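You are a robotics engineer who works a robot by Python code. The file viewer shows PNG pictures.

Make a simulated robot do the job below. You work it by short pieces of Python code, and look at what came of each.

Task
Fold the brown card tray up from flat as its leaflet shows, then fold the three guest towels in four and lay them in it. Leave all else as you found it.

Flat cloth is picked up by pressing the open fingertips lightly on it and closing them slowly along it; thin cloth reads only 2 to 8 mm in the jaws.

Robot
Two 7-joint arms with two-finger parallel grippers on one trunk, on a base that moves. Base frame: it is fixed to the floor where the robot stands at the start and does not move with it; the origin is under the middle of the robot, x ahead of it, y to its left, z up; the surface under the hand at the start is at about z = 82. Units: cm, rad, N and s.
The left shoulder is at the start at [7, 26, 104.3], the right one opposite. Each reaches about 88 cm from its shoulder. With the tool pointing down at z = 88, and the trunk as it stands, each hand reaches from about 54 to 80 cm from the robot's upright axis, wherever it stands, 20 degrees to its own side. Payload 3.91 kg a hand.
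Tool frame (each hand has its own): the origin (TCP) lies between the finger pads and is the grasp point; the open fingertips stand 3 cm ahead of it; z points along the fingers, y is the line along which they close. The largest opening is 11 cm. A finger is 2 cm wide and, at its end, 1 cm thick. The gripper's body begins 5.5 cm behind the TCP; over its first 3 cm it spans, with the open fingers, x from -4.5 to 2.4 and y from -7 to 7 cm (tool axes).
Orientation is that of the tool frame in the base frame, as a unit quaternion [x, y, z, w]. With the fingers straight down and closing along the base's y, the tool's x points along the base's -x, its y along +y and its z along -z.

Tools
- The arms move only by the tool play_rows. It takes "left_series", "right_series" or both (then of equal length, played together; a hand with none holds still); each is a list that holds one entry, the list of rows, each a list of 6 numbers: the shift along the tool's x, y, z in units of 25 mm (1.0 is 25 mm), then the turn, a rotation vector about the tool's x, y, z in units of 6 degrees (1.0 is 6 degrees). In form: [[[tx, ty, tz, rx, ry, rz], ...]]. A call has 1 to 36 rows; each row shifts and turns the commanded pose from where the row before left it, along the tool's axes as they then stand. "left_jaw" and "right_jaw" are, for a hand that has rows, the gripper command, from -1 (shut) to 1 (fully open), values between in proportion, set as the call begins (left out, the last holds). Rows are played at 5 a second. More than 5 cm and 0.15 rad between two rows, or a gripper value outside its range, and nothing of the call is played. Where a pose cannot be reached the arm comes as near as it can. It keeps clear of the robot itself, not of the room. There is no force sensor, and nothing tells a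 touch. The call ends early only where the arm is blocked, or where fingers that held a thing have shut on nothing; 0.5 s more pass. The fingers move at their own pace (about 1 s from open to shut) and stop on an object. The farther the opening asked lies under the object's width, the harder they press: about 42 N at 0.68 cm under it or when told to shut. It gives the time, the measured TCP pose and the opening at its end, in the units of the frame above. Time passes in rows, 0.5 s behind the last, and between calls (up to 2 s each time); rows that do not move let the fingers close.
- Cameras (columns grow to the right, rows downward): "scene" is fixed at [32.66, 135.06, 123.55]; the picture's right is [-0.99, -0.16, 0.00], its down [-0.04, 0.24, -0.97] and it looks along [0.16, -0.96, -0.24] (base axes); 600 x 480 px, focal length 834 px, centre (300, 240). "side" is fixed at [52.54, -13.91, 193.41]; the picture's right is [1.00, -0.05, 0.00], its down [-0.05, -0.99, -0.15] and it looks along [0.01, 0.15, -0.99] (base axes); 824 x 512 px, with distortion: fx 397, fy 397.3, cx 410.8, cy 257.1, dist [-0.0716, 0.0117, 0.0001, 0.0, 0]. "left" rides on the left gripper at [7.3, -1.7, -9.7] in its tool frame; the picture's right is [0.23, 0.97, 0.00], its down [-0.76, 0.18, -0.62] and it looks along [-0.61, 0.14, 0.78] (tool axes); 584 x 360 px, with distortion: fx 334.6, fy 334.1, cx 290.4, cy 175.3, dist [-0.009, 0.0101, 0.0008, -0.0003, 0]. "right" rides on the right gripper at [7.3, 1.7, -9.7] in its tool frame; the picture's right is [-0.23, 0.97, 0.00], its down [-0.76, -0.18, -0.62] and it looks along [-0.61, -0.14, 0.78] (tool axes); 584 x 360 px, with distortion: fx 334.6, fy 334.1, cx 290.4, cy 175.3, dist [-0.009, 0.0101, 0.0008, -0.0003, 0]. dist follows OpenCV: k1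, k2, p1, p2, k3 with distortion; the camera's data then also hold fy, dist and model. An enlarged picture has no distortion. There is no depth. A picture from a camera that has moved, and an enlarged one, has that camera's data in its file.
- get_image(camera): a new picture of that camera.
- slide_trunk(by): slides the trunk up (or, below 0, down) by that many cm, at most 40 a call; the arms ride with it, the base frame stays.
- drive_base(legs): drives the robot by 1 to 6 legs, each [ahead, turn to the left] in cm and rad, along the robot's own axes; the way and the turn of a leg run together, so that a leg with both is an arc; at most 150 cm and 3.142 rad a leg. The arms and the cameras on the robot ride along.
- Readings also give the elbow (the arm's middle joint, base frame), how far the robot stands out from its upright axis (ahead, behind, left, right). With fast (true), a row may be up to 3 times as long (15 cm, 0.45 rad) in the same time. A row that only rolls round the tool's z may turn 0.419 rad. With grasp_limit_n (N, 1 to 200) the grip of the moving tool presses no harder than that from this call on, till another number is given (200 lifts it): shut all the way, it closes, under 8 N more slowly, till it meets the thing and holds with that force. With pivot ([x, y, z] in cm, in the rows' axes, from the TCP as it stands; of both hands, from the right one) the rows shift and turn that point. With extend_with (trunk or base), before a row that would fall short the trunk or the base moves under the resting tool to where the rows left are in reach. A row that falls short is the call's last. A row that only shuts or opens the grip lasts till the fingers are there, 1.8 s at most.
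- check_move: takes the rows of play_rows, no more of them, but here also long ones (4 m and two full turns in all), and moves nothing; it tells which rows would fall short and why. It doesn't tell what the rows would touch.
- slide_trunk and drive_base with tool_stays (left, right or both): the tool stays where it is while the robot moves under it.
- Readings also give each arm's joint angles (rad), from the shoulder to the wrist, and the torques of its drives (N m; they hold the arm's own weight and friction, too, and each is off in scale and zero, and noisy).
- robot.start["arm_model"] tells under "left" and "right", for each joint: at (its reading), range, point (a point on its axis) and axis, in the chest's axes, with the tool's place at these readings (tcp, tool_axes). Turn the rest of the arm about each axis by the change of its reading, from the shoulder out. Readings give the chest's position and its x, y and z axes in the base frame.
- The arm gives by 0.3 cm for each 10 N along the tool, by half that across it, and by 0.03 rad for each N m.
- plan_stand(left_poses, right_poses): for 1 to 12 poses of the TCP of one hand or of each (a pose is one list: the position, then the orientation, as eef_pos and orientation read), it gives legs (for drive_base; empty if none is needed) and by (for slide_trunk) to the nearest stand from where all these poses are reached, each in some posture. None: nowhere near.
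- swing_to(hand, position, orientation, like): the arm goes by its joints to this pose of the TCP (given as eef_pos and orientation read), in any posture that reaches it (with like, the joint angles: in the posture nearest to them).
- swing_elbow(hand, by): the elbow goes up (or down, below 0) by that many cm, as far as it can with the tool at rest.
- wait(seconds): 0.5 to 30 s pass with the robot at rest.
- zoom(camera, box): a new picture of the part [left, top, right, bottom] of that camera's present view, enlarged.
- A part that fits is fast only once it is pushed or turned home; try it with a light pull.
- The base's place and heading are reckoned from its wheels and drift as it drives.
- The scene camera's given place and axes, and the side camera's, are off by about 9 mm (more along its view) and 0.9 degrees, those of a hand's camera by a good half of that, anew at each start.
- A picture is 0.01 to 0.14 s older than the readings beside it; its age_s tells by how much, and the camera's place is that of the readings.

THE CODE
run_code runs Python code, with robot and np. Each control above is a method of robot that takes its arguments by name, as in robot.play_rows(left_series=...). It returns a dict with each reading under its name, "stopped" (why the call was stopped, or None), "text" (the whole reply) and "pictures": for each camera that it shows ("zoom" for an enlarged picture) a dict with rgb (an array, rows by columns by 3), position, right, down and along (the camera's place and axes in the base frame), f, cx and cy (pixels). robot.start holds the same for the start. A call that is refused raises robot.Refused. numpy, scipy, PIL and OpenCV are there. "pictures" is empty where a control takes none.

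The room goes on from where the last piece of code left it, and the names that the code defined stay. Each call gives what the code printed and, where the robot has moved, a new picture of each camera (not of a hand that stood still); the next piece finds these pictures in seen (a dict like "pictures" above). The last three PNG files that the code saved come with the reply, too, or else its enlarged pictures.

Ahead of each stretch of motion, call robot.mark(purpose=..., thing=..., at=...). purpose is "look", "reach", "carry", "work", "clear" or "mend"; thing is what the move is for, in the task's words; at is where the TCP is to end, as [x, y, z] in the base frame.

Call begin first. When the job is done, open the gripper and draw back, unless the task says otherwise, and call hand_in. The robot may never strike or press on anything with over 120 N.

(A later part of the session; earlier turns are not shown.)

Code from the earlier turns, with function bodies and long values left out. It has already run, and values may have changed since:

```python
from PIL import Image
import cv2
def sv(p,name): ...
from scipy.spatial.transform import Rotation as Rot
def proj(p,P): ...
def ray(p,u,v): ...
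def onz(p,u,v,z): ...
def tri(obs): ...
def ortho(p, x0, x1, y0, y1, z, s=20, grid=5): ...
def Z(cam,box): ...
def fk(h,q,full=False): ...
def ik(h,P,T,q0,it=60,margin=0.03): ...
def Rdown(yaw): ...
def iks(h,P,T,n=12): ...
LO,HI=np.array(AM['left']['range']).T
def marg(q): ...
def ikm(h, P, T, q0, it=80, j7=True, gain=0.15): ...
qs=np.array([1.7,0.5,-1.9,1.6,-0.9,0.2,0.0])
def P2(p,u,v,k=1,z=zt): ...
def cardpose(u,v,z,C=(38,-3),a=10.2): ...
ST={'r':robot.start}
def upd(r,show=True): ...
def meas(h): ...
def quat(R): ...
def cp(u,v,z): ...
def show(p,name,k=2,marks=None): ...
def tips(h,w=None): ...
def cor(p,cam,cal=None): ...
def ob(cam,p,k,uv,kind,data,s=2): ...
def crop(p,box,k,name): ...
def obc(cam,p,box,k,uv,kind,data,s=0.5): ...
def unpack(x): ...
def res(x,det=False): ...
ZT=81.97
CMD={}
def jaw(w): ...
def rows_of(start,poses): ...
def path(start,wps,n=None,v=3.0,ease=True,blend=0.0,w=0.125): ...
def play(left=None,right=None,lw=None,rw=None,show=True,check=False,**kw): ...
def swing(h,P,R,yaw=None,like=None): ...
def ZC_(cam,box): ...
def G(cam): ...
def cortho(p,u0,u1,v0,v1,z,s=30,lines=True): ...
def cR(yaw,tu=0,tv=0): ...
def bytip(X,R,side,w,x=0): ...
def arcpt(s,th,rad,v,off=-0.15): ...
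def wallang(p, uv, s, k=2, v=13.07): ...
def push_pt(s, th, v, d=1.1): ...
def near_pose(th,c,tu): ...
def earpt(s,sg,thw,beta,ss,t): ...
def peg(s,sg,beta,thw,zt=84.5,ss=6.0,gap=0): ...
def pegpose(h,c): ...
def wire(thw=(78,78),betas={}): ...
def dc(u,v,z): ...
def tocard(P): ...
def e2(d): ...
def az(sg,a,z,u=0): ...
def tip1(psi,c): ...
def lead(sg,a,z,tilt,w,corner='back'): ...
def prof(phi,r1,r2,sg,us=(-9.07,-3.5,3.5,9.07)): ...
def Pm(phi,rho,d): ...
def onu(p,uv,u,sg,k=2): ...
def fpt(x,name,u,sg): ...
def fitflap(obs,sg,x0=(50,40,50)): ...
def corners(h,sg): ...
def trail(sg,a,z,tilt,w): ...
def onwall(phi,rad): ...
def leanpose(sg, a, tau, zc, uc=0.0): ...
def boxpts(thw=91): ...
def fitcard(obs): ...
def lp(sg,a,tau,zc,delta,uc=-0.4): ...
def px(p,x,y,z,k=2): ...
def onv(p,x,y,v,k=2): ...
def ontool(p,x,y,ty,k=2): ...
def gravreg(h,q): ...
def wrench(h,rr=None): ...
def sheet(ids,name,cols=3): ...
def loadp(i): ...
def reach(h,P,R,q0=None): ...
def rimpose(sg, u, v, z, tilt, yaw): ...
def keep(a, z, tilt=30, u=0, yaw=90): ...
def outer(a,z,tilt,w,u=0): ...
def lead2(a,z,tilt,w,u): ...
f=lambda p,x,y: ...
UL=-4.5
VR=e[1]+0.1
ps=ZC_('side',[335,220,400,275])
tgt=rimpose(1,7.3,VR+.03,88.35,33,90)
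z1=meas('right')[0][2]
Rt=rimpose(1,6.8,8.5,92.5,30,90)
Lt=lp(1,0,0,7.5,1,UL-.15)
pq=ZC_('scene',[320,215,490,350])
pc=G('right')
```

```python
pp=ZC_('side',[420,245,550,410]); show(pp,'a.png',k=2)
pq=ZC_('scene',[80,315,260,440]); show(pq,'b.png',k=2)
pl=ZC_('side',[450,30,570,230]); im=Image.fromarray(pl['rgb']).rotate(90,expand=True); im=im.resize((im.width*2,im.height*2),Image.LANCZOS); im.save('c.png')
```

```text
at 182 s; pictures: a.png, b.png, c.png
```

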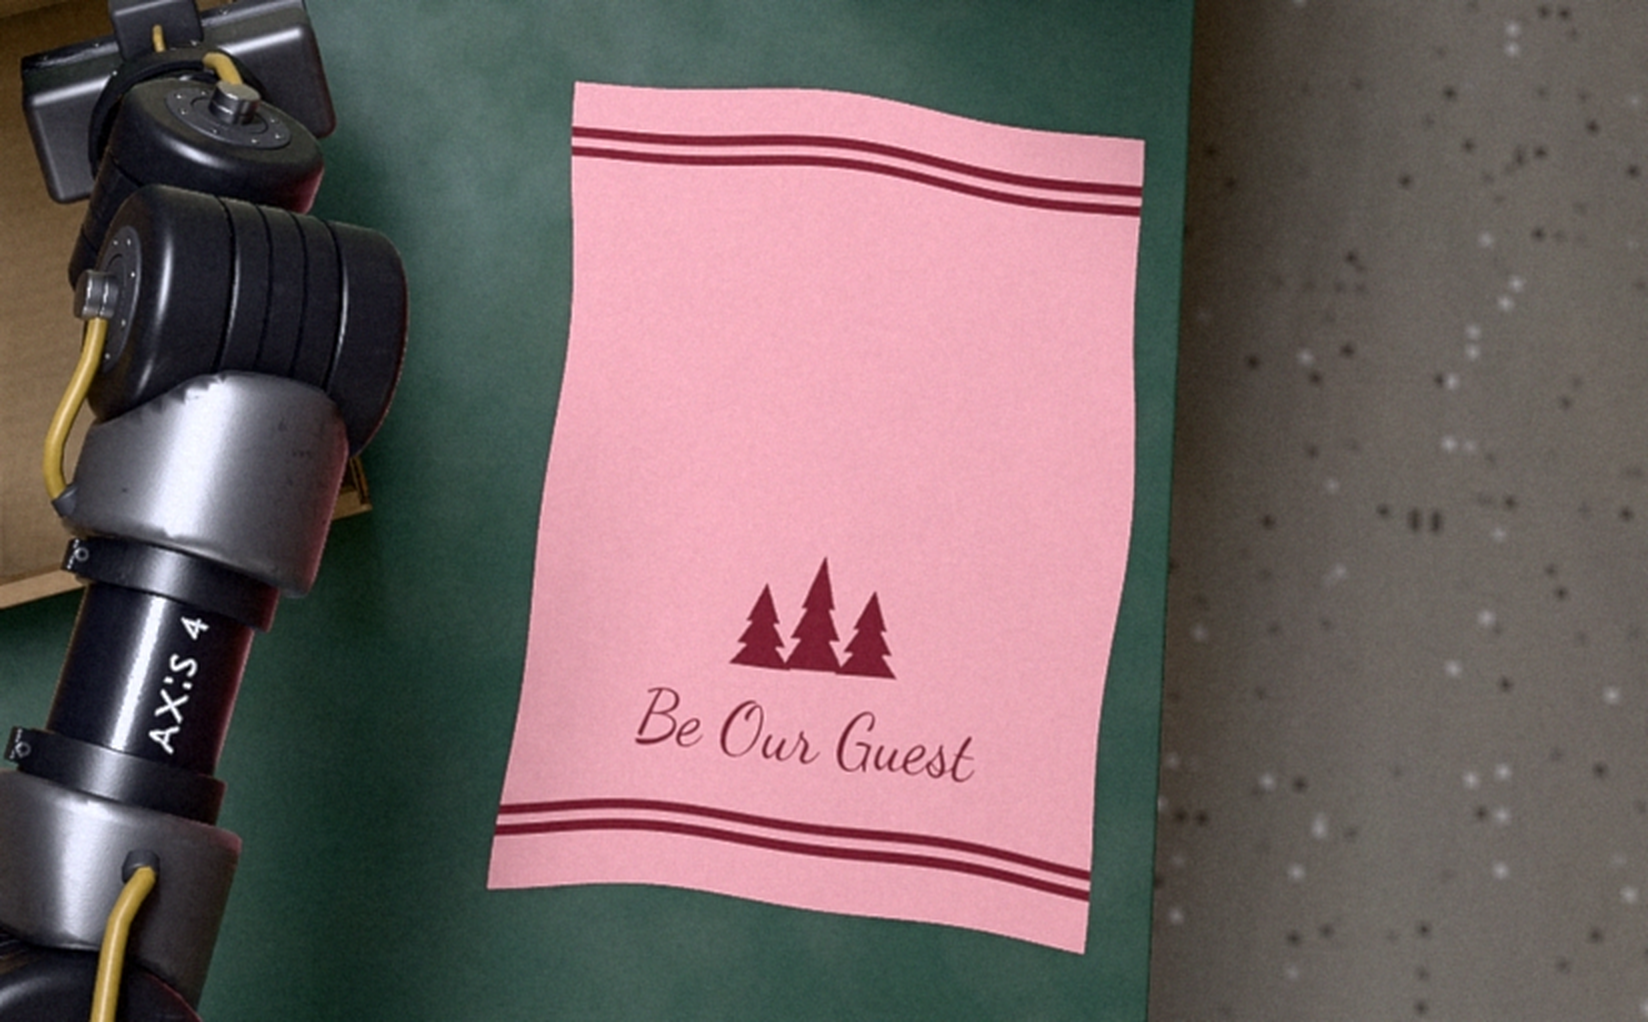

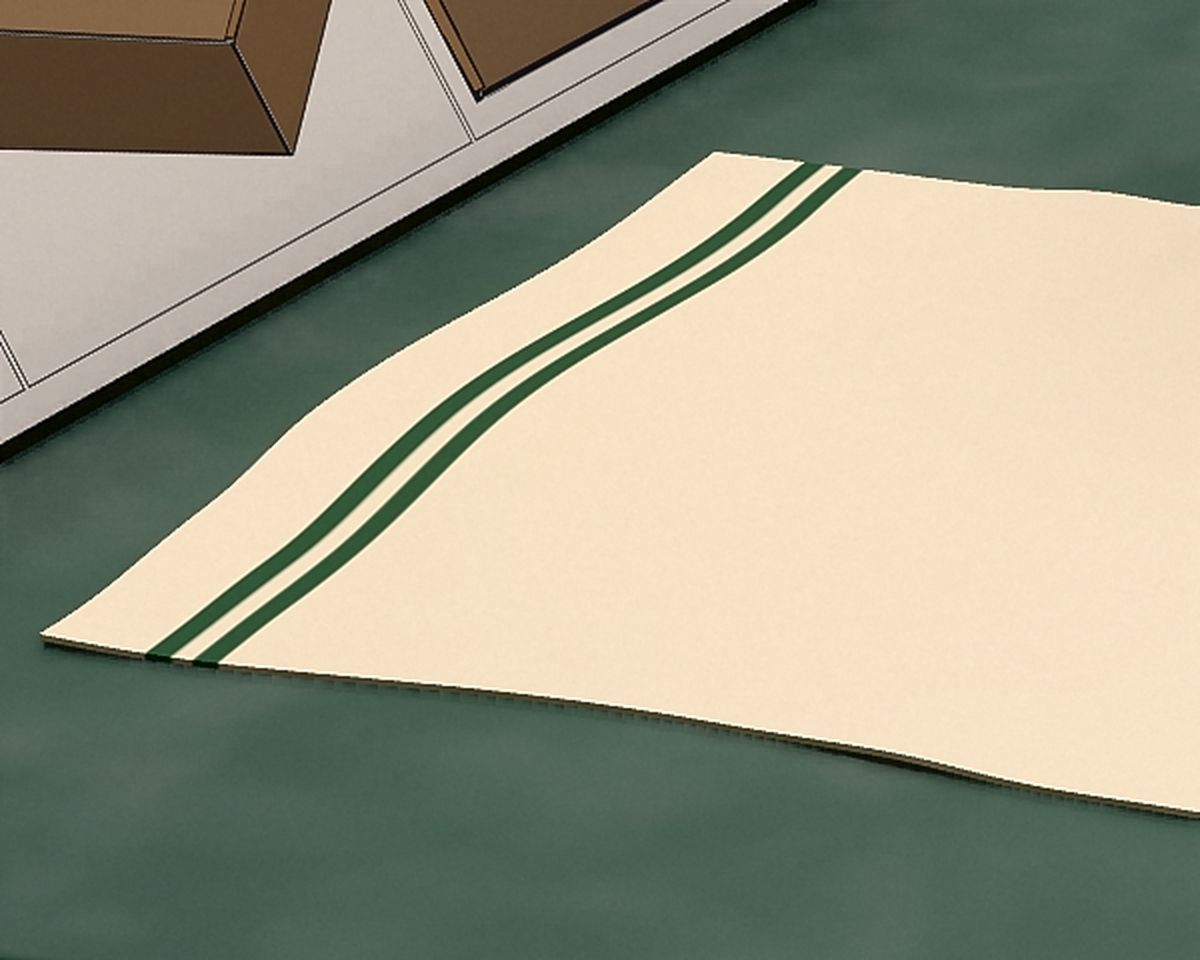

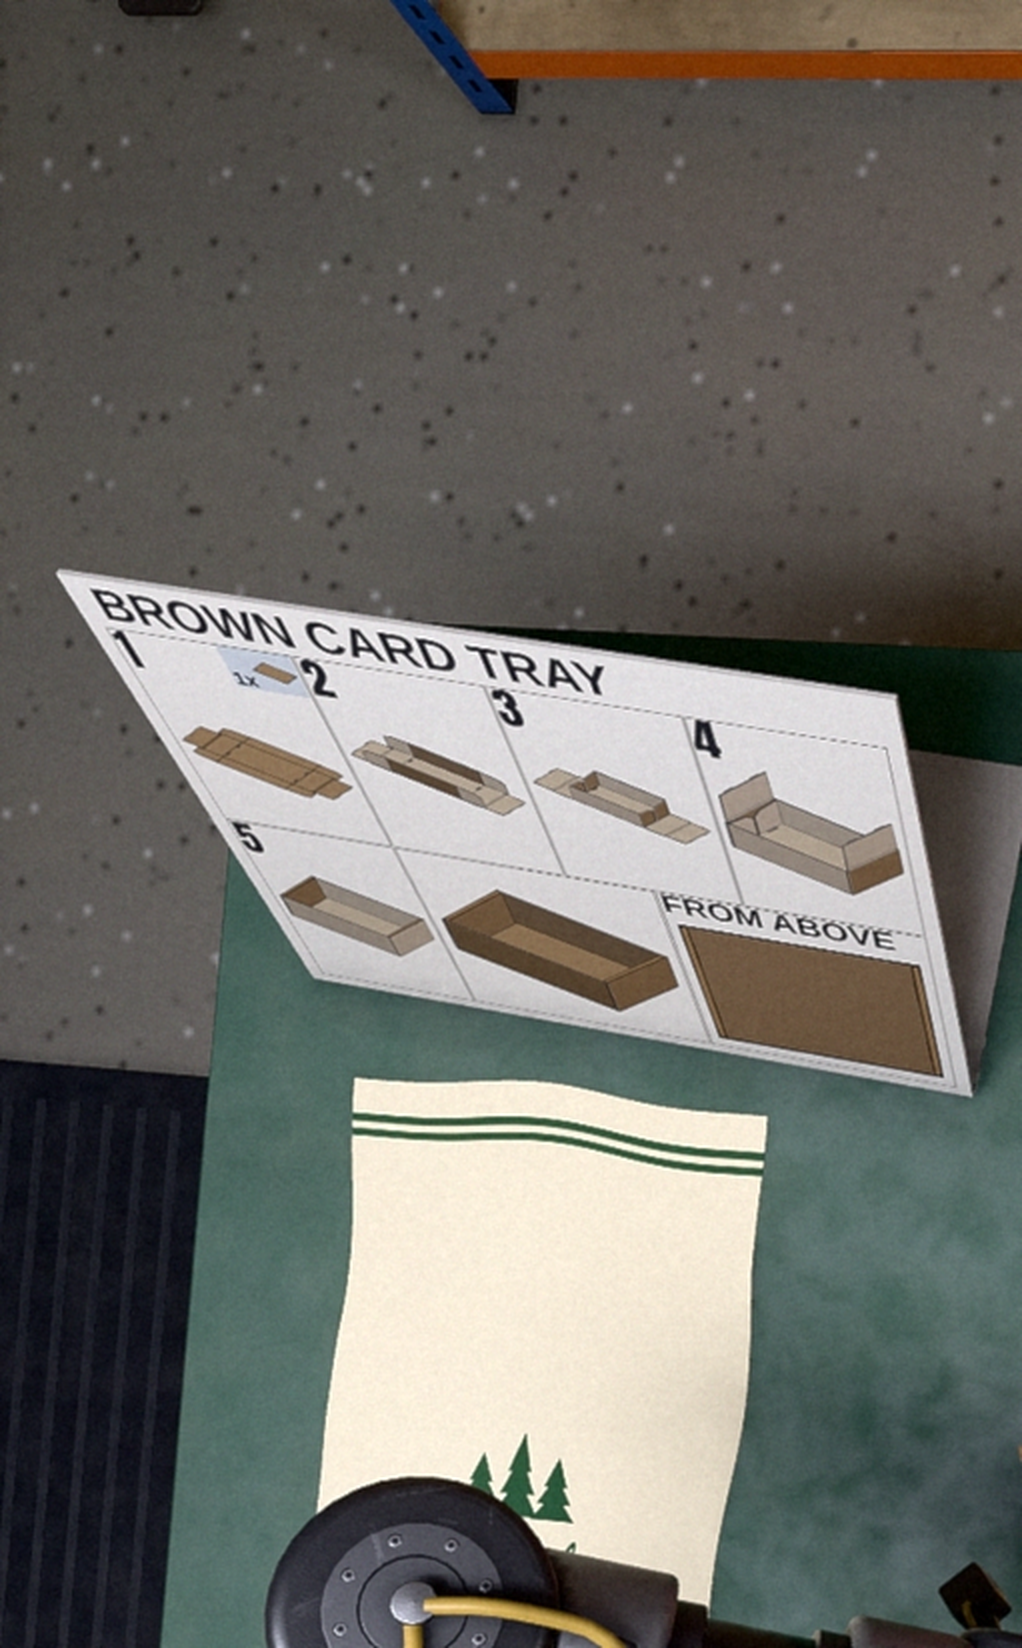

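```python
pS=G('side'); ortho(pS,0,110,-80,80,ZT+.2,s=8,grid=10).save('a.png')
ZW=ZT+.2
print('pink',[px(pp,x,y,ZW)[:2].round(2).tolist() for x,y in ((575,82),(1145,141),(1084,953),(487,888))])
pc_=G('scene'); show(pc_,'b.png',k=2)
pz=ZC_('scene',[420,330,600,480]); show(pz,'c.png',k=2)
print('leaflet top',tri([f(pc_,247,265),f(pS,1078,410)]), 'foot',px(pS,916,440,ZT),px(pS,961,176,ZT))
```

```text
pink [[62.81, 1.71], [88.83, -2.66], [82.24, -38.23], [56.26, -33.89]]
leaflet top (array([ 81.627,   8.555, 108.49 ]), [0.26, 0.26]) foot [67.21  12.669 81.97 ] [77.574 53.716 81.97 ]
at 182 s; pictures: a.png, b.png, c.png
```

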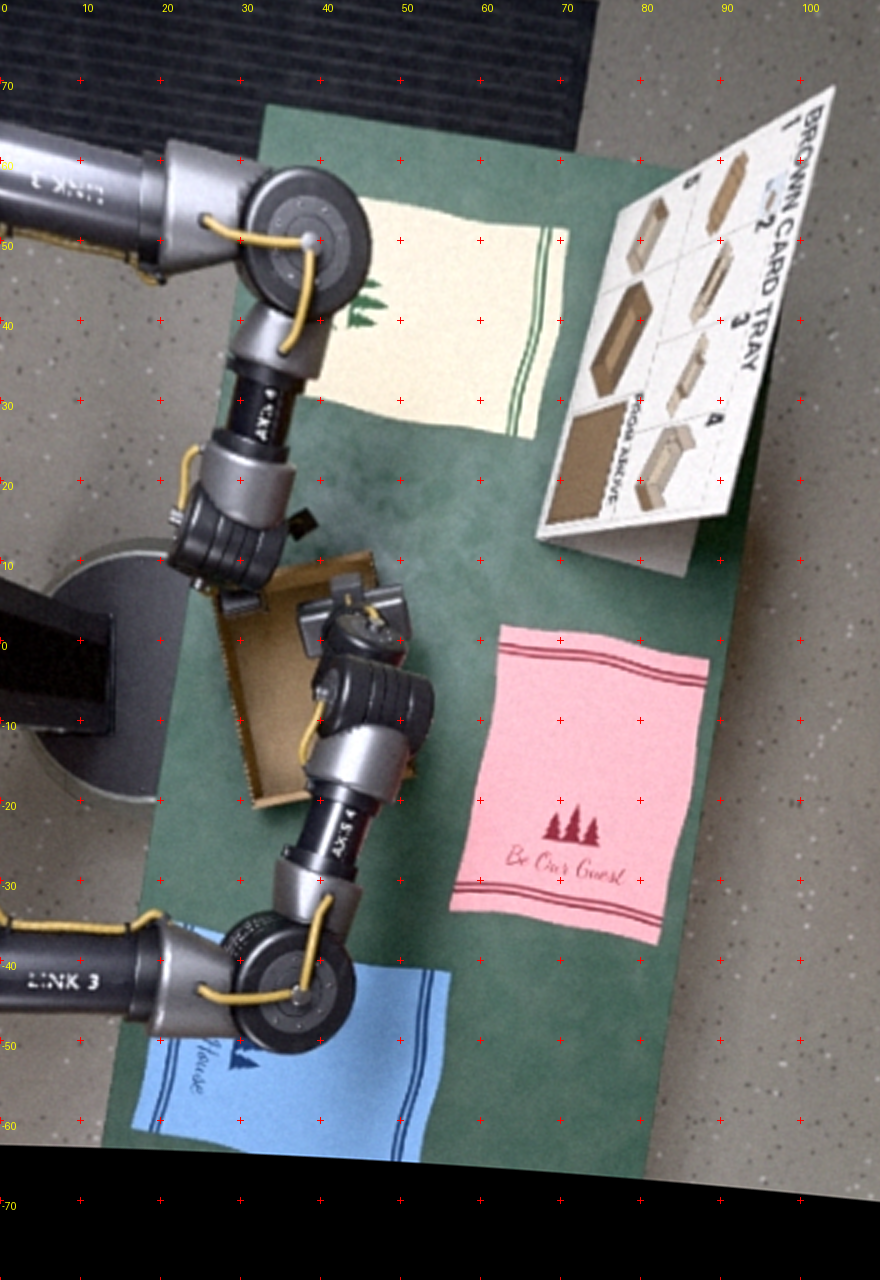

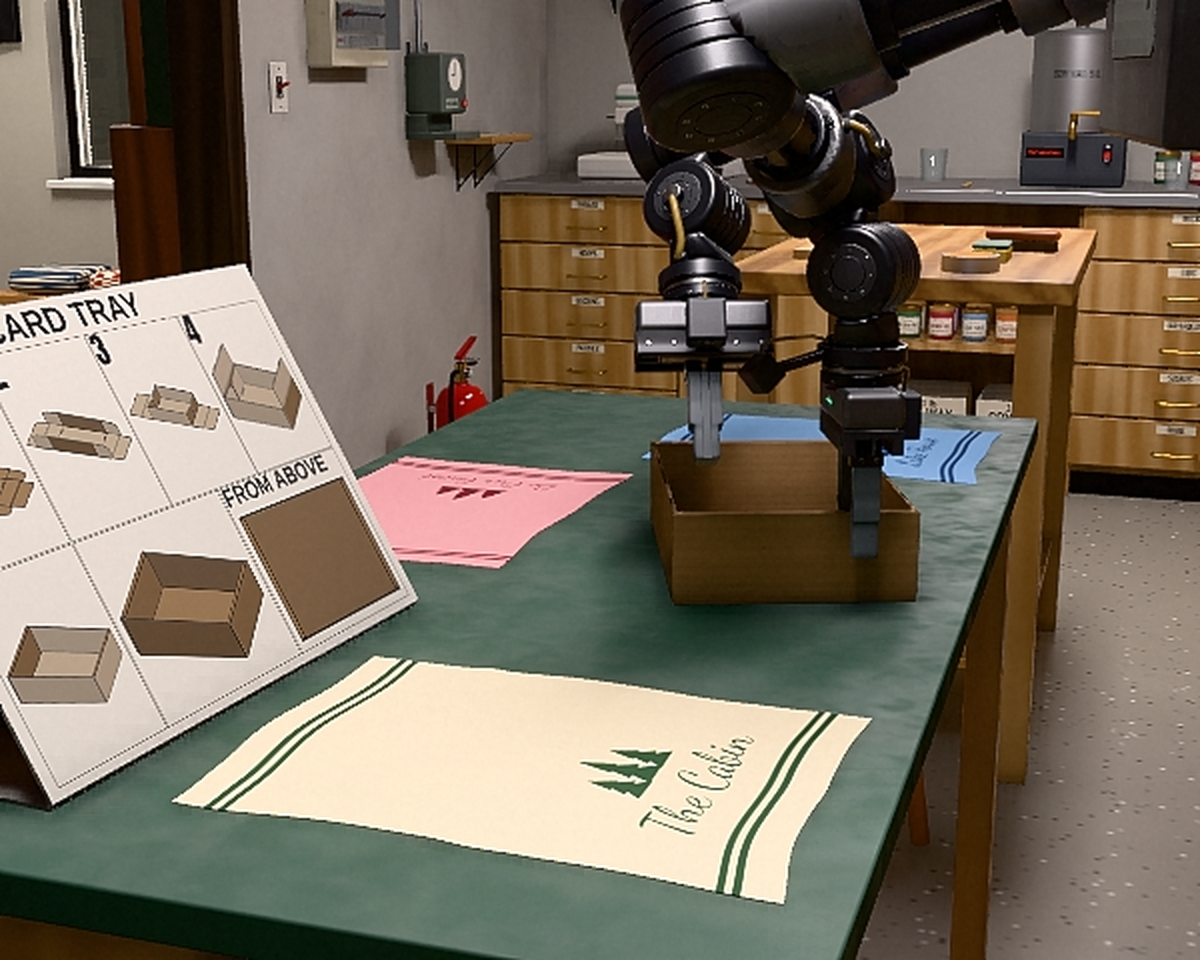

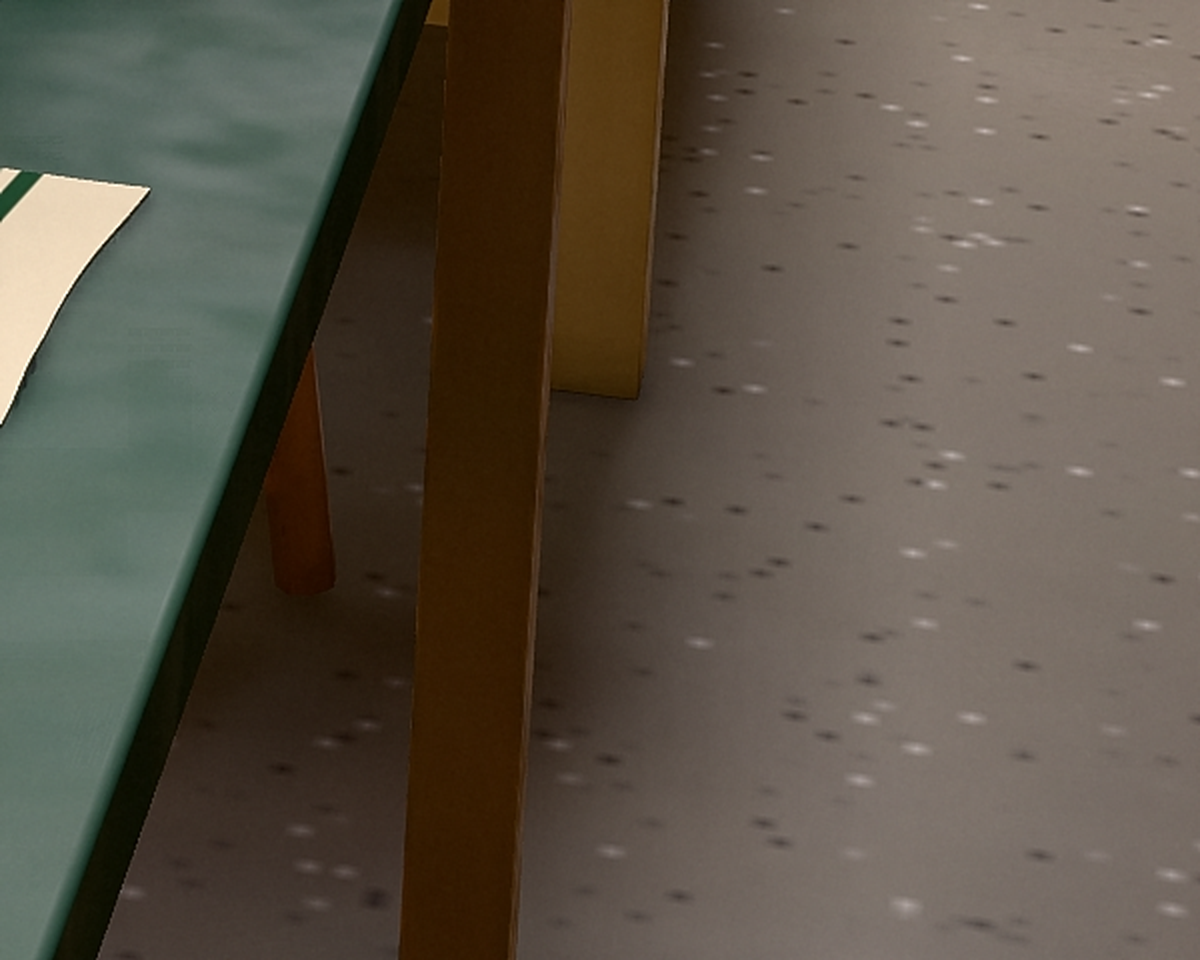

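```python
print(qs,LO,HI)
P,T,pts,axs=fk('left',qs,True); print(pts, P)
def Rt_(yaw,tx=0,ty=0):
    # robot frame: fingers lean forward by tx, to the left by ty
    return Rot.from_rotvec(np.radians([ty,-tx,0])).as_matrix()@Rdown(yaw)
def feas(h,P,R,cz,yaw=180,q0=None):
    if q0 is None:
        q0=qs.copy(); q0[6]=np.radians(yaw-180)*(1 if h=='left' else -1)
    q,e=ikm(h,np.array(P)-[-.4,0,cz],R,q0,it=50); return (marg(q).min() if e<.1 else -e),q
for cz in (104,112,120,128,136):
    print('chest',cz)
    for y in (20,12,4,-4):
        print('  y',y,' '.join('%5.2f'%feas('left',[x,y,85],Rt_(180),cz)[0] for x in range(24,84,5)))
print('x   ',' '.join('%5d'%x for x in range(24,84,5)))
```

```text
[ 1.7  0.5 -1.9  1.6 -0.9  0.2  0. ] [-1.152 -0.401 -2.566  0.035 -1.466 -2.007 -3.002] [2.967 2.566 2.566 2.513 1.466 2.007 3.002]
[[  6.98   18.8     0.   ]
 [  6.981  26.04   -0.001]
 [ 16.867  31.478   1.276]
 [ 41.436  41.608   3.459]
 [ 54.997  23.432  -2.365]
 [ 57.047  21.078  -9.458]
 [ 57.513  18.956 -14.511]] [ 58.647  13.735 -26.909]
chest 104
  y 20 -16.86 -9.02 -1.34  0.16  0.35  0.37  0.36  0.34  0.30  0.12 -15.21 -18.34
  y 12 -10.44 -3.78  0.08  0.25  0.43  0.42  0.39  0.36  0.32 -0.55 -17.02 -18.03
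  y 4 -1.09  0.11  0.25  0.40  0.46  0.44  0.41  0.33  0.21 -8.48 -16.28 -18.04
  y -4  0.12  0.19  0.24  0.26  0.27  0.25  0.20  0.11 -1.59 -14.68 -15.18 -17.86
chest 112
  y 20 -14.91 -7.09  0.02  0.20  0.39  0.38  0.37  0.36  0.34  0.20 -14.52 -18.64
  y 12 -8.41 -1.99  0.12  0.29  0.42  0.41  0.40  0.37  0.35  0.05 -17.48 -18.70
  y 4  0.02  0.14  0.28  0.42  0.44  0.42  0.40  0.34  0.22 -8.48 -19.55 -19.03
  y -4  0.04  0.13  0.19  0.23  0.25  0.24  0.20  0.11 -2.18 -16.60 -16.52 -19.11
chest 120
  y 20 -7.66 -1.30  0.14  0.30  0.39  0.40  0.40  0.39  0.37  0.15 -17.62 -20.71
  y 12 -2.42  0.08  0.23  0.39  0.41  0.40  0.41  0.39  0.36 -2.35 -17.55 -20.31
  y 4  0.14  0.25  0.36  0.41  0.41  0.40  0.39  0.33  0.18 -12.80 -18.67 -21.26
  y -4  0.02  0.11  0.18  0.22  0.24  0.23  0.18  0.08 -4.56 -17.25 -18.22 -21.47
chest 128
  y 20  0.05  0.18  0.32  0.40  0.41  0.42  0.42  0.42  0.40 -5.15 -19.44 -20.45
  y 12  0.15  0.27  0.37  0.40  0.41  0.42  0.41  0.40  0.34 -12.14 -20.36 -21.26
  y 4  0.20  0.30  0.36  0.39  0.40  0.40  0.38  0.28  0.01 -18.71 -21.14 -22.26
  y -4  0.06  0.13  0.19  0.22  0.23  0.21  0.15 -1.40 -15.33 -17.99 -21.00 -23.56
chest 136
  y 20  0.32  0.39  0.42  0.44  0.46  0.47  0.47  0.47  0.22 -15.94 -18.90 -20.81
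  y 12  0.30  0.35  0.39  0.41  0.43  0.44  0.44  0.42 -3.38 -19.55 -20.10 -21.90
  y 4  0.28  0.32  0.36  0.38  0.40  0.40  0.33  0.15 -17.17 -21.39 -21.58 -23.29
  y -4  0.13  0.18  0.22  0.24  0.22  0.18  0.04 -10.93 -18.56 -21.22 -22.93 -25.00
x       24    29    34    39    44    49    54    59    64    69    74    79
at 182 s; pictures: none, as the robot has not moved
```

```python
def mask_of(p,col):
    h=cv2.cvtColor(p['rgb'],cv2.COLOR_RGB2HSV).astype(int); H,S,V_=h[...,0],h[...,1],h[...,2]
    if col=='pink': m=((H>160)|(H<3))&(S>35)&(V_>70)
    elif col=='blue': m=(H>98)&(H<118)&(S>50)&(V_>70)
    else: m=(H>8)&(H<32)&(S<85)&(V_>170)
    m=cv2.morphologyEx(m.astype(np.uint8),cv2.MORPH_CLOSE,np.ones((9,9),np.uint8)); return cv2.morphologyEx(m,cv2.MORPH_OPEN,np.ones((3,3),np.uint8))
def outline(p,col,z):
    c=max(cv2.findContours(mask_of(p,col),cv2.RETR_EXTERNAL,cv2.CHAIN_APPROX_NONE)[0],key=cv2.contourArea)[:,0]
    return np.array([onz(p,u,v,z)[:2] for u,v in c])
class TF:
    # towel frame: origin o, n into the towel, e = n turned left
    def __init__(s,A,B):
        A=np.array(A,float);B=np.array(B,float); s.o=(A+B)/2; s.e=(A-B)/np.linalg.norm(A-B); s.n=np.array([s.e[1],-s.e[0]]); s.a=np.degrees(np.arctan2(s.n[1],s.n[0]))
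    def p(s,d,t,h=0): return np.r_[s.o+d*s.n+t*s.e,ZT+h]
    def inv(s,X): X=np.asarray(X)[...,:2]-s.o; return np.stack([X@s.n,X@s.e],-1)
    def R(s,yaw,tilt=0,side=0): return Rot.from_euler('z',s.a,degrees=True).as_matrix()@Rt_(yaw,tilt,side)
    def tip(s,d,t,h,yaw,tilt=0,side=0): R=s.R(yaw,tilt,side); return (s.p(d,t,h)-3*R[:,2],R)
T1=TF((62.81,1.71),(56.26,-33.89)); o=T1.inv(outline(pp,'pink',ZW)); print(T1.a)
for t in (-17.5,-16,-14,-10,-5,0,5,10,14,16,17.5):
    s=o[np.abs(o[:,1]-t)<.15]; print(t,s[:,0].min().round(2),s[:,0].max().round(2))
def feasB(h,pose,base,cz,q0=None,yaw=None):
    Rb=Rot.from_euler('z',base[2],degrees=True).as_matrix(); P=Rb.T@(pose[0]-[base[0],base[1],0]); R=Rb.T@pose[1]
    if yaw is None: yaw=(np.degrees(np.arctan2(R[1,0],R[0,0]))+180)%360
    return feas(h,P,R,cz,yaw,q0)
WP=[(2.5,0,0),(4,12,8),(3,24,12),(1,20,15),(8,14,28),(15,8,35),(10,5,22),(5.5,1,5)]
for hd in (-14,-18):
  for cz in (116,122,128):
    for h,t in (('left',16),('right',-16)):
        print(hd,cz,h,' '.join('%5.2f'%feasB(h,T1.tip(d,t,hh,90,tl),(.17,.22,hd),cz)[0] for d,hh,tl in WP))
```

```text
-10.425185833661837
-17.5 -0.01 26.35
-16 -0.0 26.41
-14 0.15 26.35
-10 0.49 26.22
-5 0.56 26.47
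0 0.56 26.99
5 0.92 26.89
10 0.75 26.52
14 0.32 26.42
16 0.1 26.36
17.5 -0.04 26.34
-14 116 left  0.37  0.36  0.34  0.37  0.40  0.48  0.42  0.38
-14 116 right  0.35  0.35  0.33  0.37  0.44  0.55  0.45  0.36
-14 122 left  0.39  0.38  0.36  0.38  0.42  0.55  0.46  0.40
-14 122 right  0.37  0.38  0.35  0.38  0.46  0.62  0.50  0.39
-14 128 left  0.41  0.40  0.37  0.39  0.45  0.60  0.52  0.44
-14 128 right  0.40  0.39  0.37  0.41  0.51  0.64  0.56  0.41
-18 116 left  0.37  0.35  0.32  0.35  0.39  0.47  0.42  0.38
-18 116 right  0.33  0.35  0.34  0.38  0.45  0.54  0.46  0.34
-18 122 left  0.39  0.38  0.35  0.37  0.41  0.53  0.45  0.40
-18 122 right  0.32  0.37  0.36  0.39  0.47  0.53  0.50  0.31
-18 128 left  0.42  0.40  0.36  0.38  0.43  0.62  0.51  0.44
-18 128 right  0.13  0.39  0.38  0.42  0.52  0.50  0.46  0.08
at 182 s; pictures: none, as the robot has not moved
```

```python
def trayTF(sg):
    # lay direction +v for the right hand (sg=1), -v for the left hand (sg=-1); origin in the tray's middle
    A=cp(-sg,0,0)[:2];B=cp(sg,0,0)[:2]; return TF(A,B)
TT=trayTF(1); print(TT.a,TT.o)
WP2=[(-9,40,35),(-9,31,25),(0,22,30),(9,13,35),(3,8,22),(-3.5,1.5,3)]
for cz in (118,124,130,136):
    for yaw in (90,270):
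        print(cz,yaw,' '.join('%5.2f'%feasB('right',TT.tip(d,0,hh,yaw,tl),(.17,.22,-14),cz)[0] for d,hh,tl in WP2))
T2=TF(T1.p(0,-18)[:2],T1.p(13.2,-18)[:2]); print(T2.a)
for cz in (118,124,130):
    for yaw in (90,270):
        print(cz,yaw,' '.join('%5.2f'%feasB('right',T2.tip(d,t,hh,yaw,tl),(.17,.22,-14),cz)[0] for d,t,hh,tl in ((2.5,1,0,0),(8,3,15,15),(12,8,32,30),(12,16,40,35))))
```

```text
101.35984226582745 [39.859 -5.52 ]
118 90  0.59  0.56  0.56  0.50  0.48  0.35
118 270  0.21  0.17  0.02  0.04  0.06  0.04
124 90  0.61  0.57  0.55  0.49  0.47  0.35
124 270  0.18  0.17  0.08  0.14  0.15  0.13
130 90  0.62  0.57  0.57  0.48  0.46  0.35
130 270  0.19  0.20  0.15  0.27  0.28  0.25
136 90  0.59  0.57  0.63  0.48  0.46  0.35
136 270  0.23  0.24  0.26  0.41  0.42  0.33
79.57481416633816
118 90  0.24  0.41  0.55  0.56
118 270  0.26  0.37  0.33  0.12
124 90  0.10  0.45  0.56  0.58
124 270  0.11  0.40  0.32  0.09
130 90 -6.64  0.47  0.58  0.60
130 270 -6.54  0.42  0.33  0.10
at 182 s; pictures: none, as the robot has not moved
```

```python
def basepose(): x,y,a=ST['r']['robot x, y, heading']; return np.array([x,y,0.]),a
def unride(pose,turn,dz):
    # the pose that becomes 'pose' once the base has turned and the trunk has slid
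    c,_=basepose(); Rz=Rot.from_euler('z',-turn,degrees=True).as_matrix(); return (c+Rz@(pose[0]-c)-[0,0,dz],Rz@pose[1])
def ride(call,**kw):
    old={h:meas(h) for h in ('left','right')}; r=upd(call(**kw))
    for h in old:
        P,R=meas(h); D=R@old[h][1].T; CMD[h]=(P+D@(CMD[h][0]-old[h][0]),D@CMD[h][1])
    print(r['robot x, y, heading'],r['chest position']); return r
HL=T1.tip(2.8,16,3.5,90,1.3); HR=T1.tip(2.7,-16,3.5,90,1.3)
gl=unride(HL,-14,-15); gr=unride(HR,-14,-15)
P0,R0=CMD['left']
Ls=path(CMD['left'],[(P0+[0.3,0,6],R0),(P0+[8,3,11],cR(160)),gl],v=3.6,blend=2,w=.14)
Rs=path(CMD['right'],[gr],n=len(Ls)); print(len(Ls))
t=play(left=Ls,right=Rs,check=True)
if 'every row is in reach' in t:
    robot.mark(purpose='reach',thing='pink guest towel: its two near corners',at=list(map(float,HL[0])))
    r=play(left=Ls,right=Rs,lw=6,rw=6,show=False)
    if not r['stopped']:
        ride(robot.drive_base,legs=[[0,float(np.radians(-14))]])
        ride(robot.slide_trunk,by=-15)
        print(CMD['left'][0]-HL[0],CMD['right'][0]-HR[0])
        cs=[np.r_[c,ZW] for c in ((62.81,1.71),(56.26,-33.89))]
        pl=G('left'); show(pl,'a.png',k=2,marks=cs+[T1.p(0.1,16,.2),T1.p(.32,14,.2)])
        pr=G('right'); show(pr,'b.png',k=2,marks=cs+[T1.p(0,-16,.2),T1.p(.15,-14,.2)])
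```

```text
19
every row is in reach
   left rows 19 meas-cmd [-0.036 -0.135 -0.109] [0.036 0.086 0.152]
   right rows 19 meas-cmd [-0.112  0.079  0.021] [-0.039  0.002 -0.173]
t 189.1 stopped None
  left [ 65.05  -1.11 103.37] [-0.641, 0.768, -0.007, 0.008] w 5.98 q [ 1.695  0.115 -2.192  1.131 -1.051  0.342 -2.004] tau [19.6   0.95  5.69 -2.4  -0.03 -0.06 -0.08]
  right [ 59.23 -32.33 103.45] [-0.639, 0.769, -0.009, 0.007] w 6.01 q [ 1.597  0.148 -1.972  0.941 -1.243  0.237  0.771] tau [27.76  1.54  5.59  0.94  0.07 -0.12  0.05]
[0.01, 0.11, -0.242] [-0.02, -0.12, 136.27]
t 191.5 stopped None
  left [65.11 -1.02 88.46] [-0.641, 0.767, -0.008, 0.008] w 5.98 q [ 1.7    0.115 -2.196  1.133 -1.047  0.344 -2.   ] tau [20.07  0.37  5.57 -2.8   0.08 -0.17 -0.06]
  right [ 59.29 -32.23  88.51] [-0.639, 0.769, -0.009, 0.007] w 6.01 q [ 1.6    0.148 -1.974  0.941 -1.243  0.239  0.771] tau [26.93  1.04  5.35  0.47  0.11 -0.18  0.05]
[0.01, 0.11, -0.242] [-0.0, 0.01, 121.21]
[ 0.061 -0.049  0.1  ] [ 0.151 -0.031  0.02 ]
at 192 s; pictures: scene, right, left, side, a.png, b.png
```

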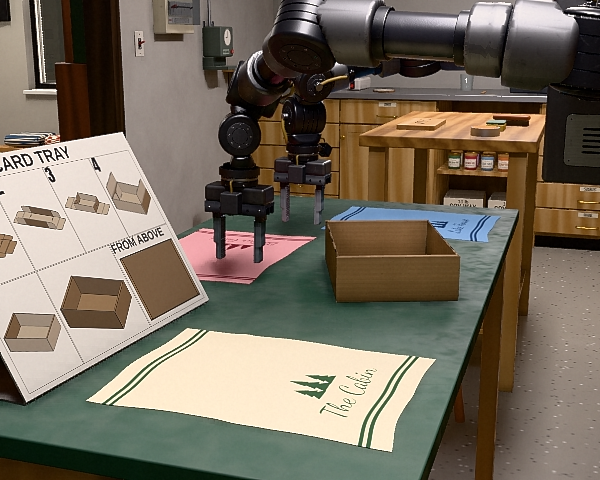

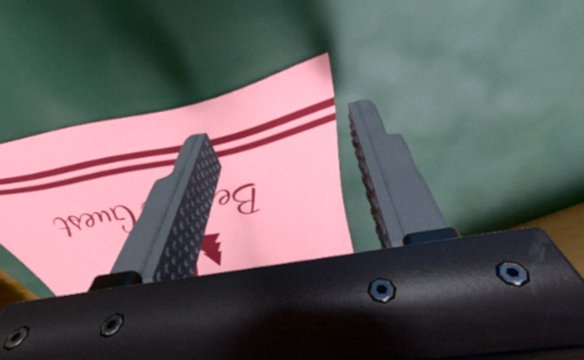

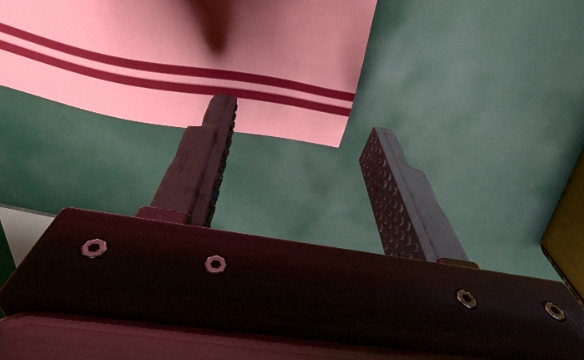

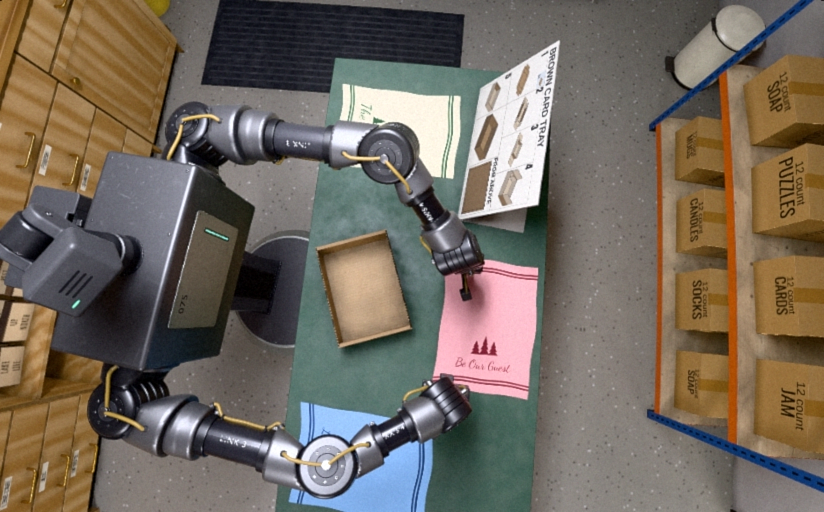

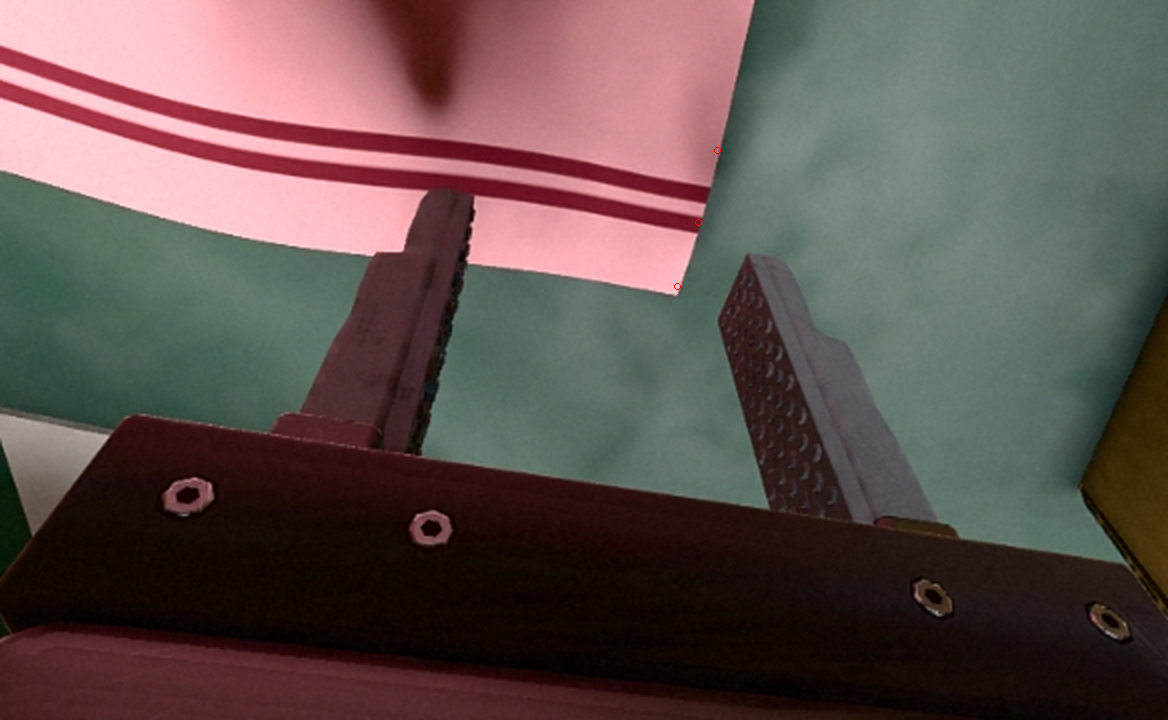

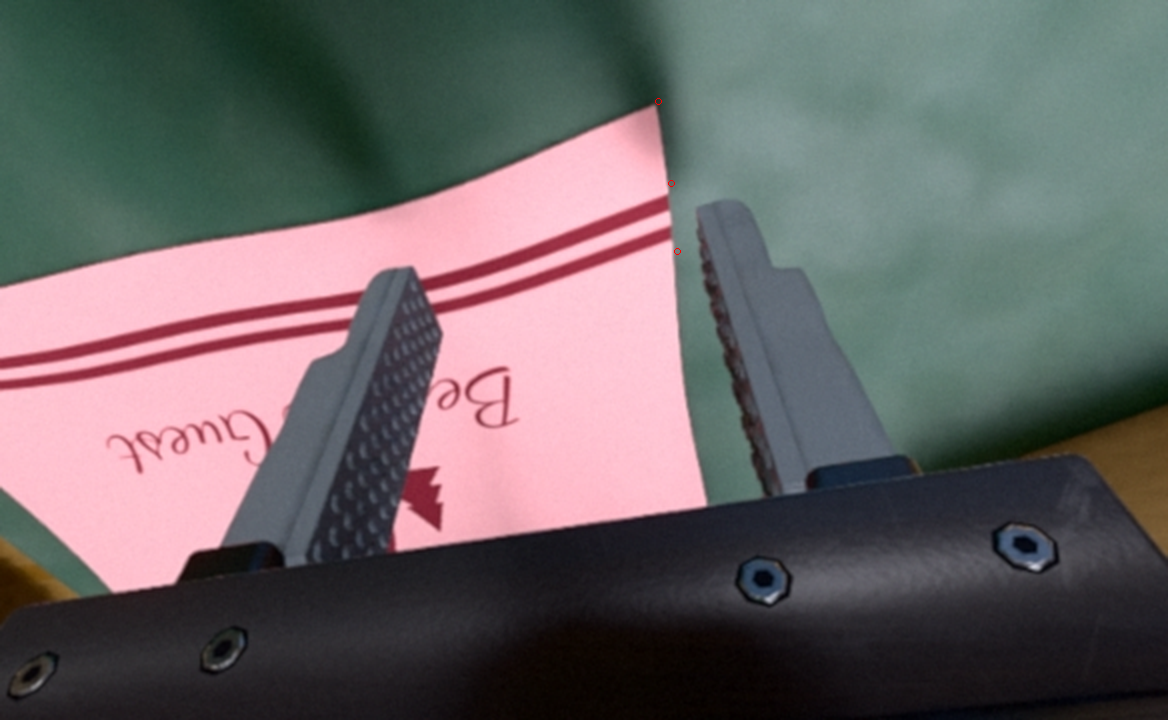

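```python
GL=T1.tip(2.8,15.9,-.1,90,1.3); GR=T1.tip(2.8,-15.9,-.1,90,1.3)
robot.mark(purpose='reach',thing='pink guest towel: its two near corners',at=list(map(float,GL[0])))
r=play(left=path(CMD['left'],[GL],n=5),right=path(CMD['right'],[GR],n=5))
pl=G('left'); pr=G('right')
robot.mark(purpose='work',thing='pink guest towel: pinch its edge',at=list(map(float,GL[0])))
r=play(left=[GL]*5,right=[GR]*5,lw=0,rw=0,grasp_limit_n=25)
pl2=G('left'); pr2=G('right')
Image.fromarray(np.vstack([np.hstack([pl['rgb'],pr['rgb']]),np.hstack([pl2['rgb'],pr2['rgb']])])).save('a.png')
pq=ZC_('scene',[170,190,340,300]); show(pq,'b.png',k=2)
```

```text
t 192.8 stopped None
  left [64.99 -1.06 85.08] [-0.641, 0.768, -0.008, 0.008] w 5.98 q [ 1.634  0.096 -2.217  1.08  -1.009  0.323 -2.014] tau [16.21 -0.03  3.89 -1.27  0.1  -0.07 -0.02]
  right [ 59.22 -32.18  85.09] [-0.639, 0.769, -0.01, 0.007] w 6.01 q [ 1.538  0.127 -1.991  0.883 -1.196  0.22   0.75 ] tau [24.11  0.18  4.89  1.27 -0.04  0.24  0.14]
  TEXT: ["left joints allow a turn about the tool's z of: [1.222, -5.411]", "right joints allow a turn about the tool's z of: [2.443, -4.189]"]
   left rows 5 meas-cmd [-0.109 -0.113  0.211] [ 0.116 -0.012  0.126]
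   right rows 5 meas-cmd [-0.125  0.042  0.221] [-0.131 -0.072 -0.126]
t 195.8 stopped None
  left [65.01 -1.08 85.12] [-0.642, 0.767, -0.009, 0.009] w 1.08 q [ 1.635  0.098 -2.213  1.086 -1.009  0.316 -2.009] tau [16.19  0.4   4.28 -1.52  0.07  0.14 -0.09]
  right [ 59.2  -32.07  85.13] [-0.638, 0.77, -0.01, 0.007] w 0.31 q [ 1.538  0.129 -1.986  0.888 -1.201  0.216  0.754] tau [23.65  1.41  4.51  1.14 -0.05 -0.16  0.03]
  TEXT: ["left joints allow a turn about the tool's z of: [1.222, -5.411]", "right joints allow a turn about the tool's z of: [2.443, -4.189]"]
   left rows 5 meas-cmd [-0.089 -0.133  0.251] [ 0.1   -0.173  0.287]
   right rows 5 meas-cmd [-0.145  0.152  0.261] [-0.129 -0.072 -0.288]
at 196 s; pictures: scene, right, left, side, a.png, b.png
```

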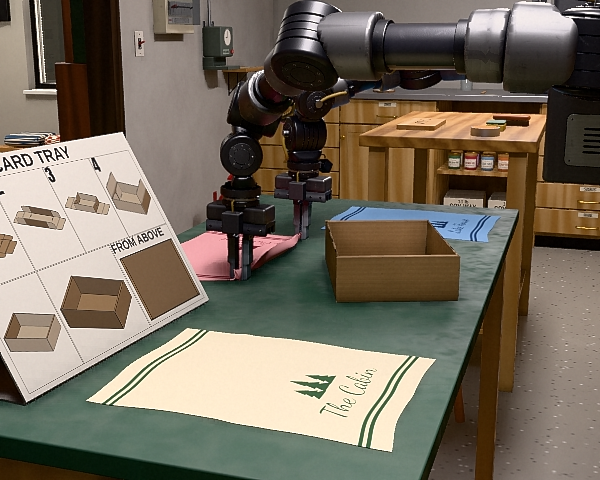

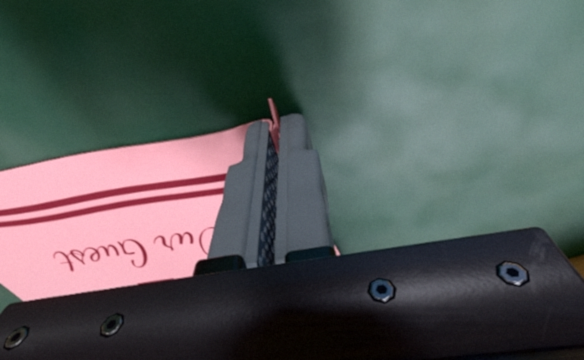

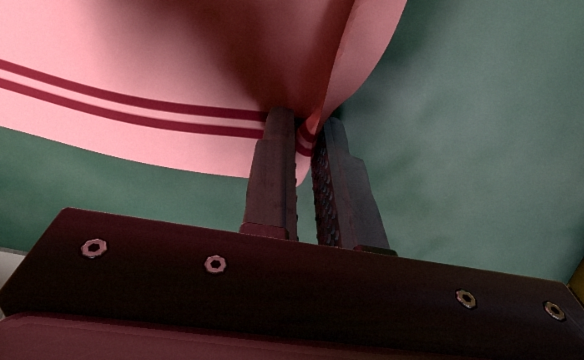

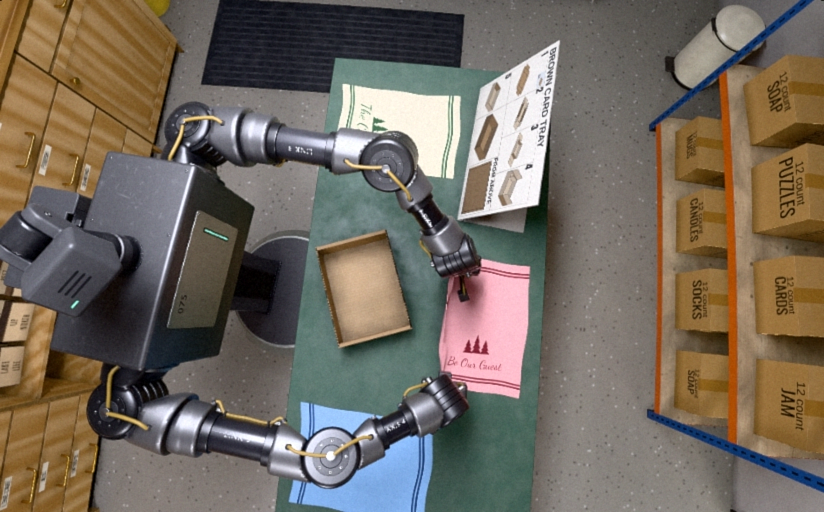

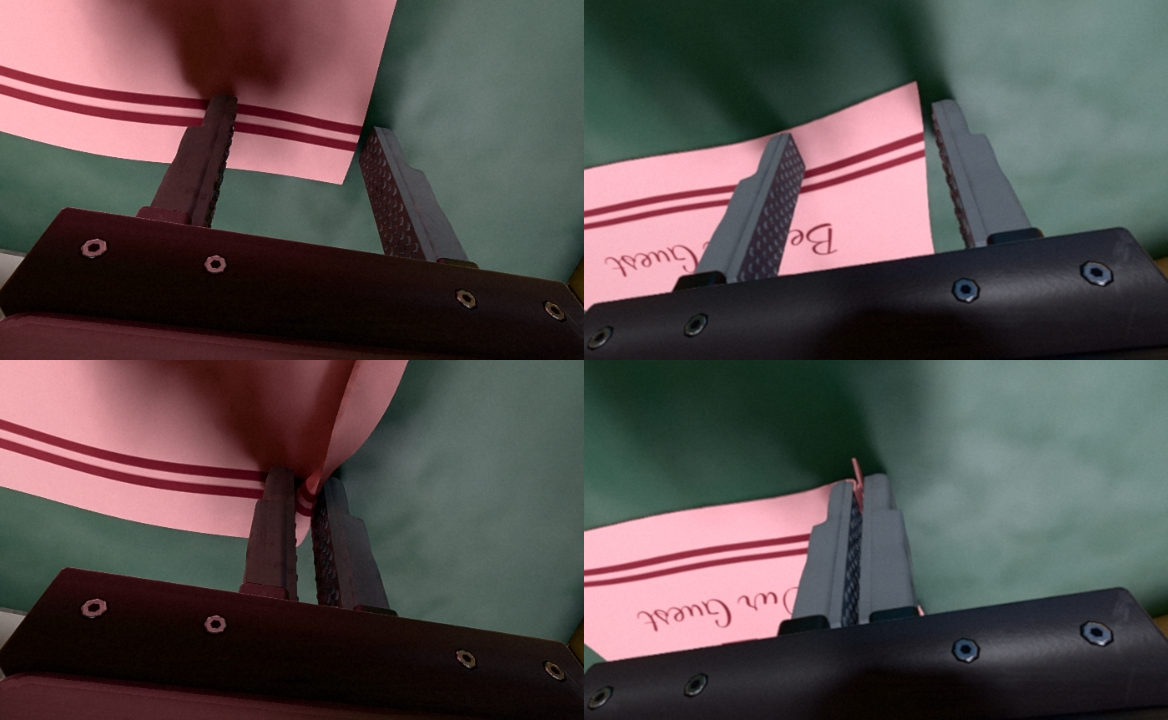

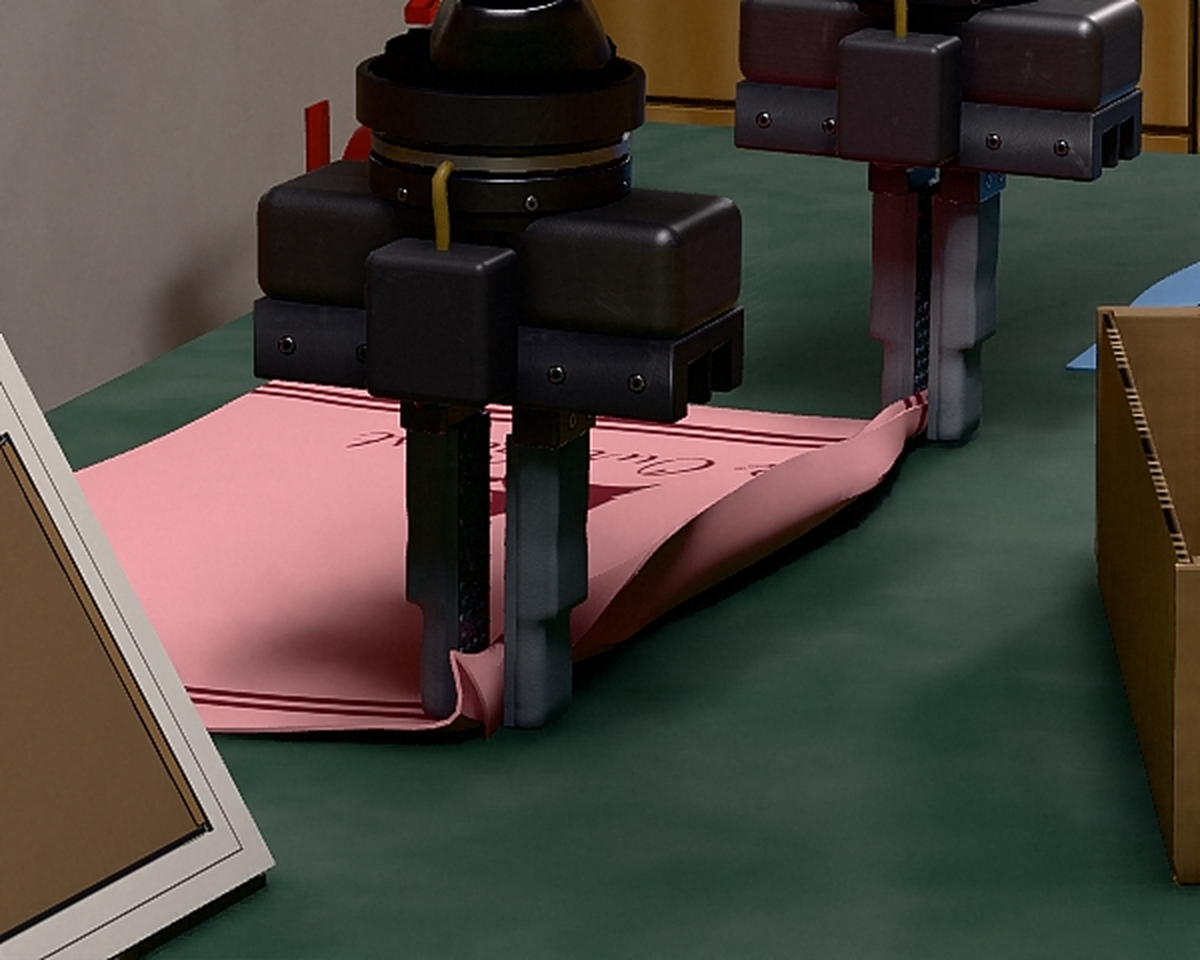

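```python
for c in ['side','left','right']:
    p=G(c); show(p,f'/tmp/{c}.png',2)
```

```text
at 196 s; pictures: side.png, left.png, right.png
```

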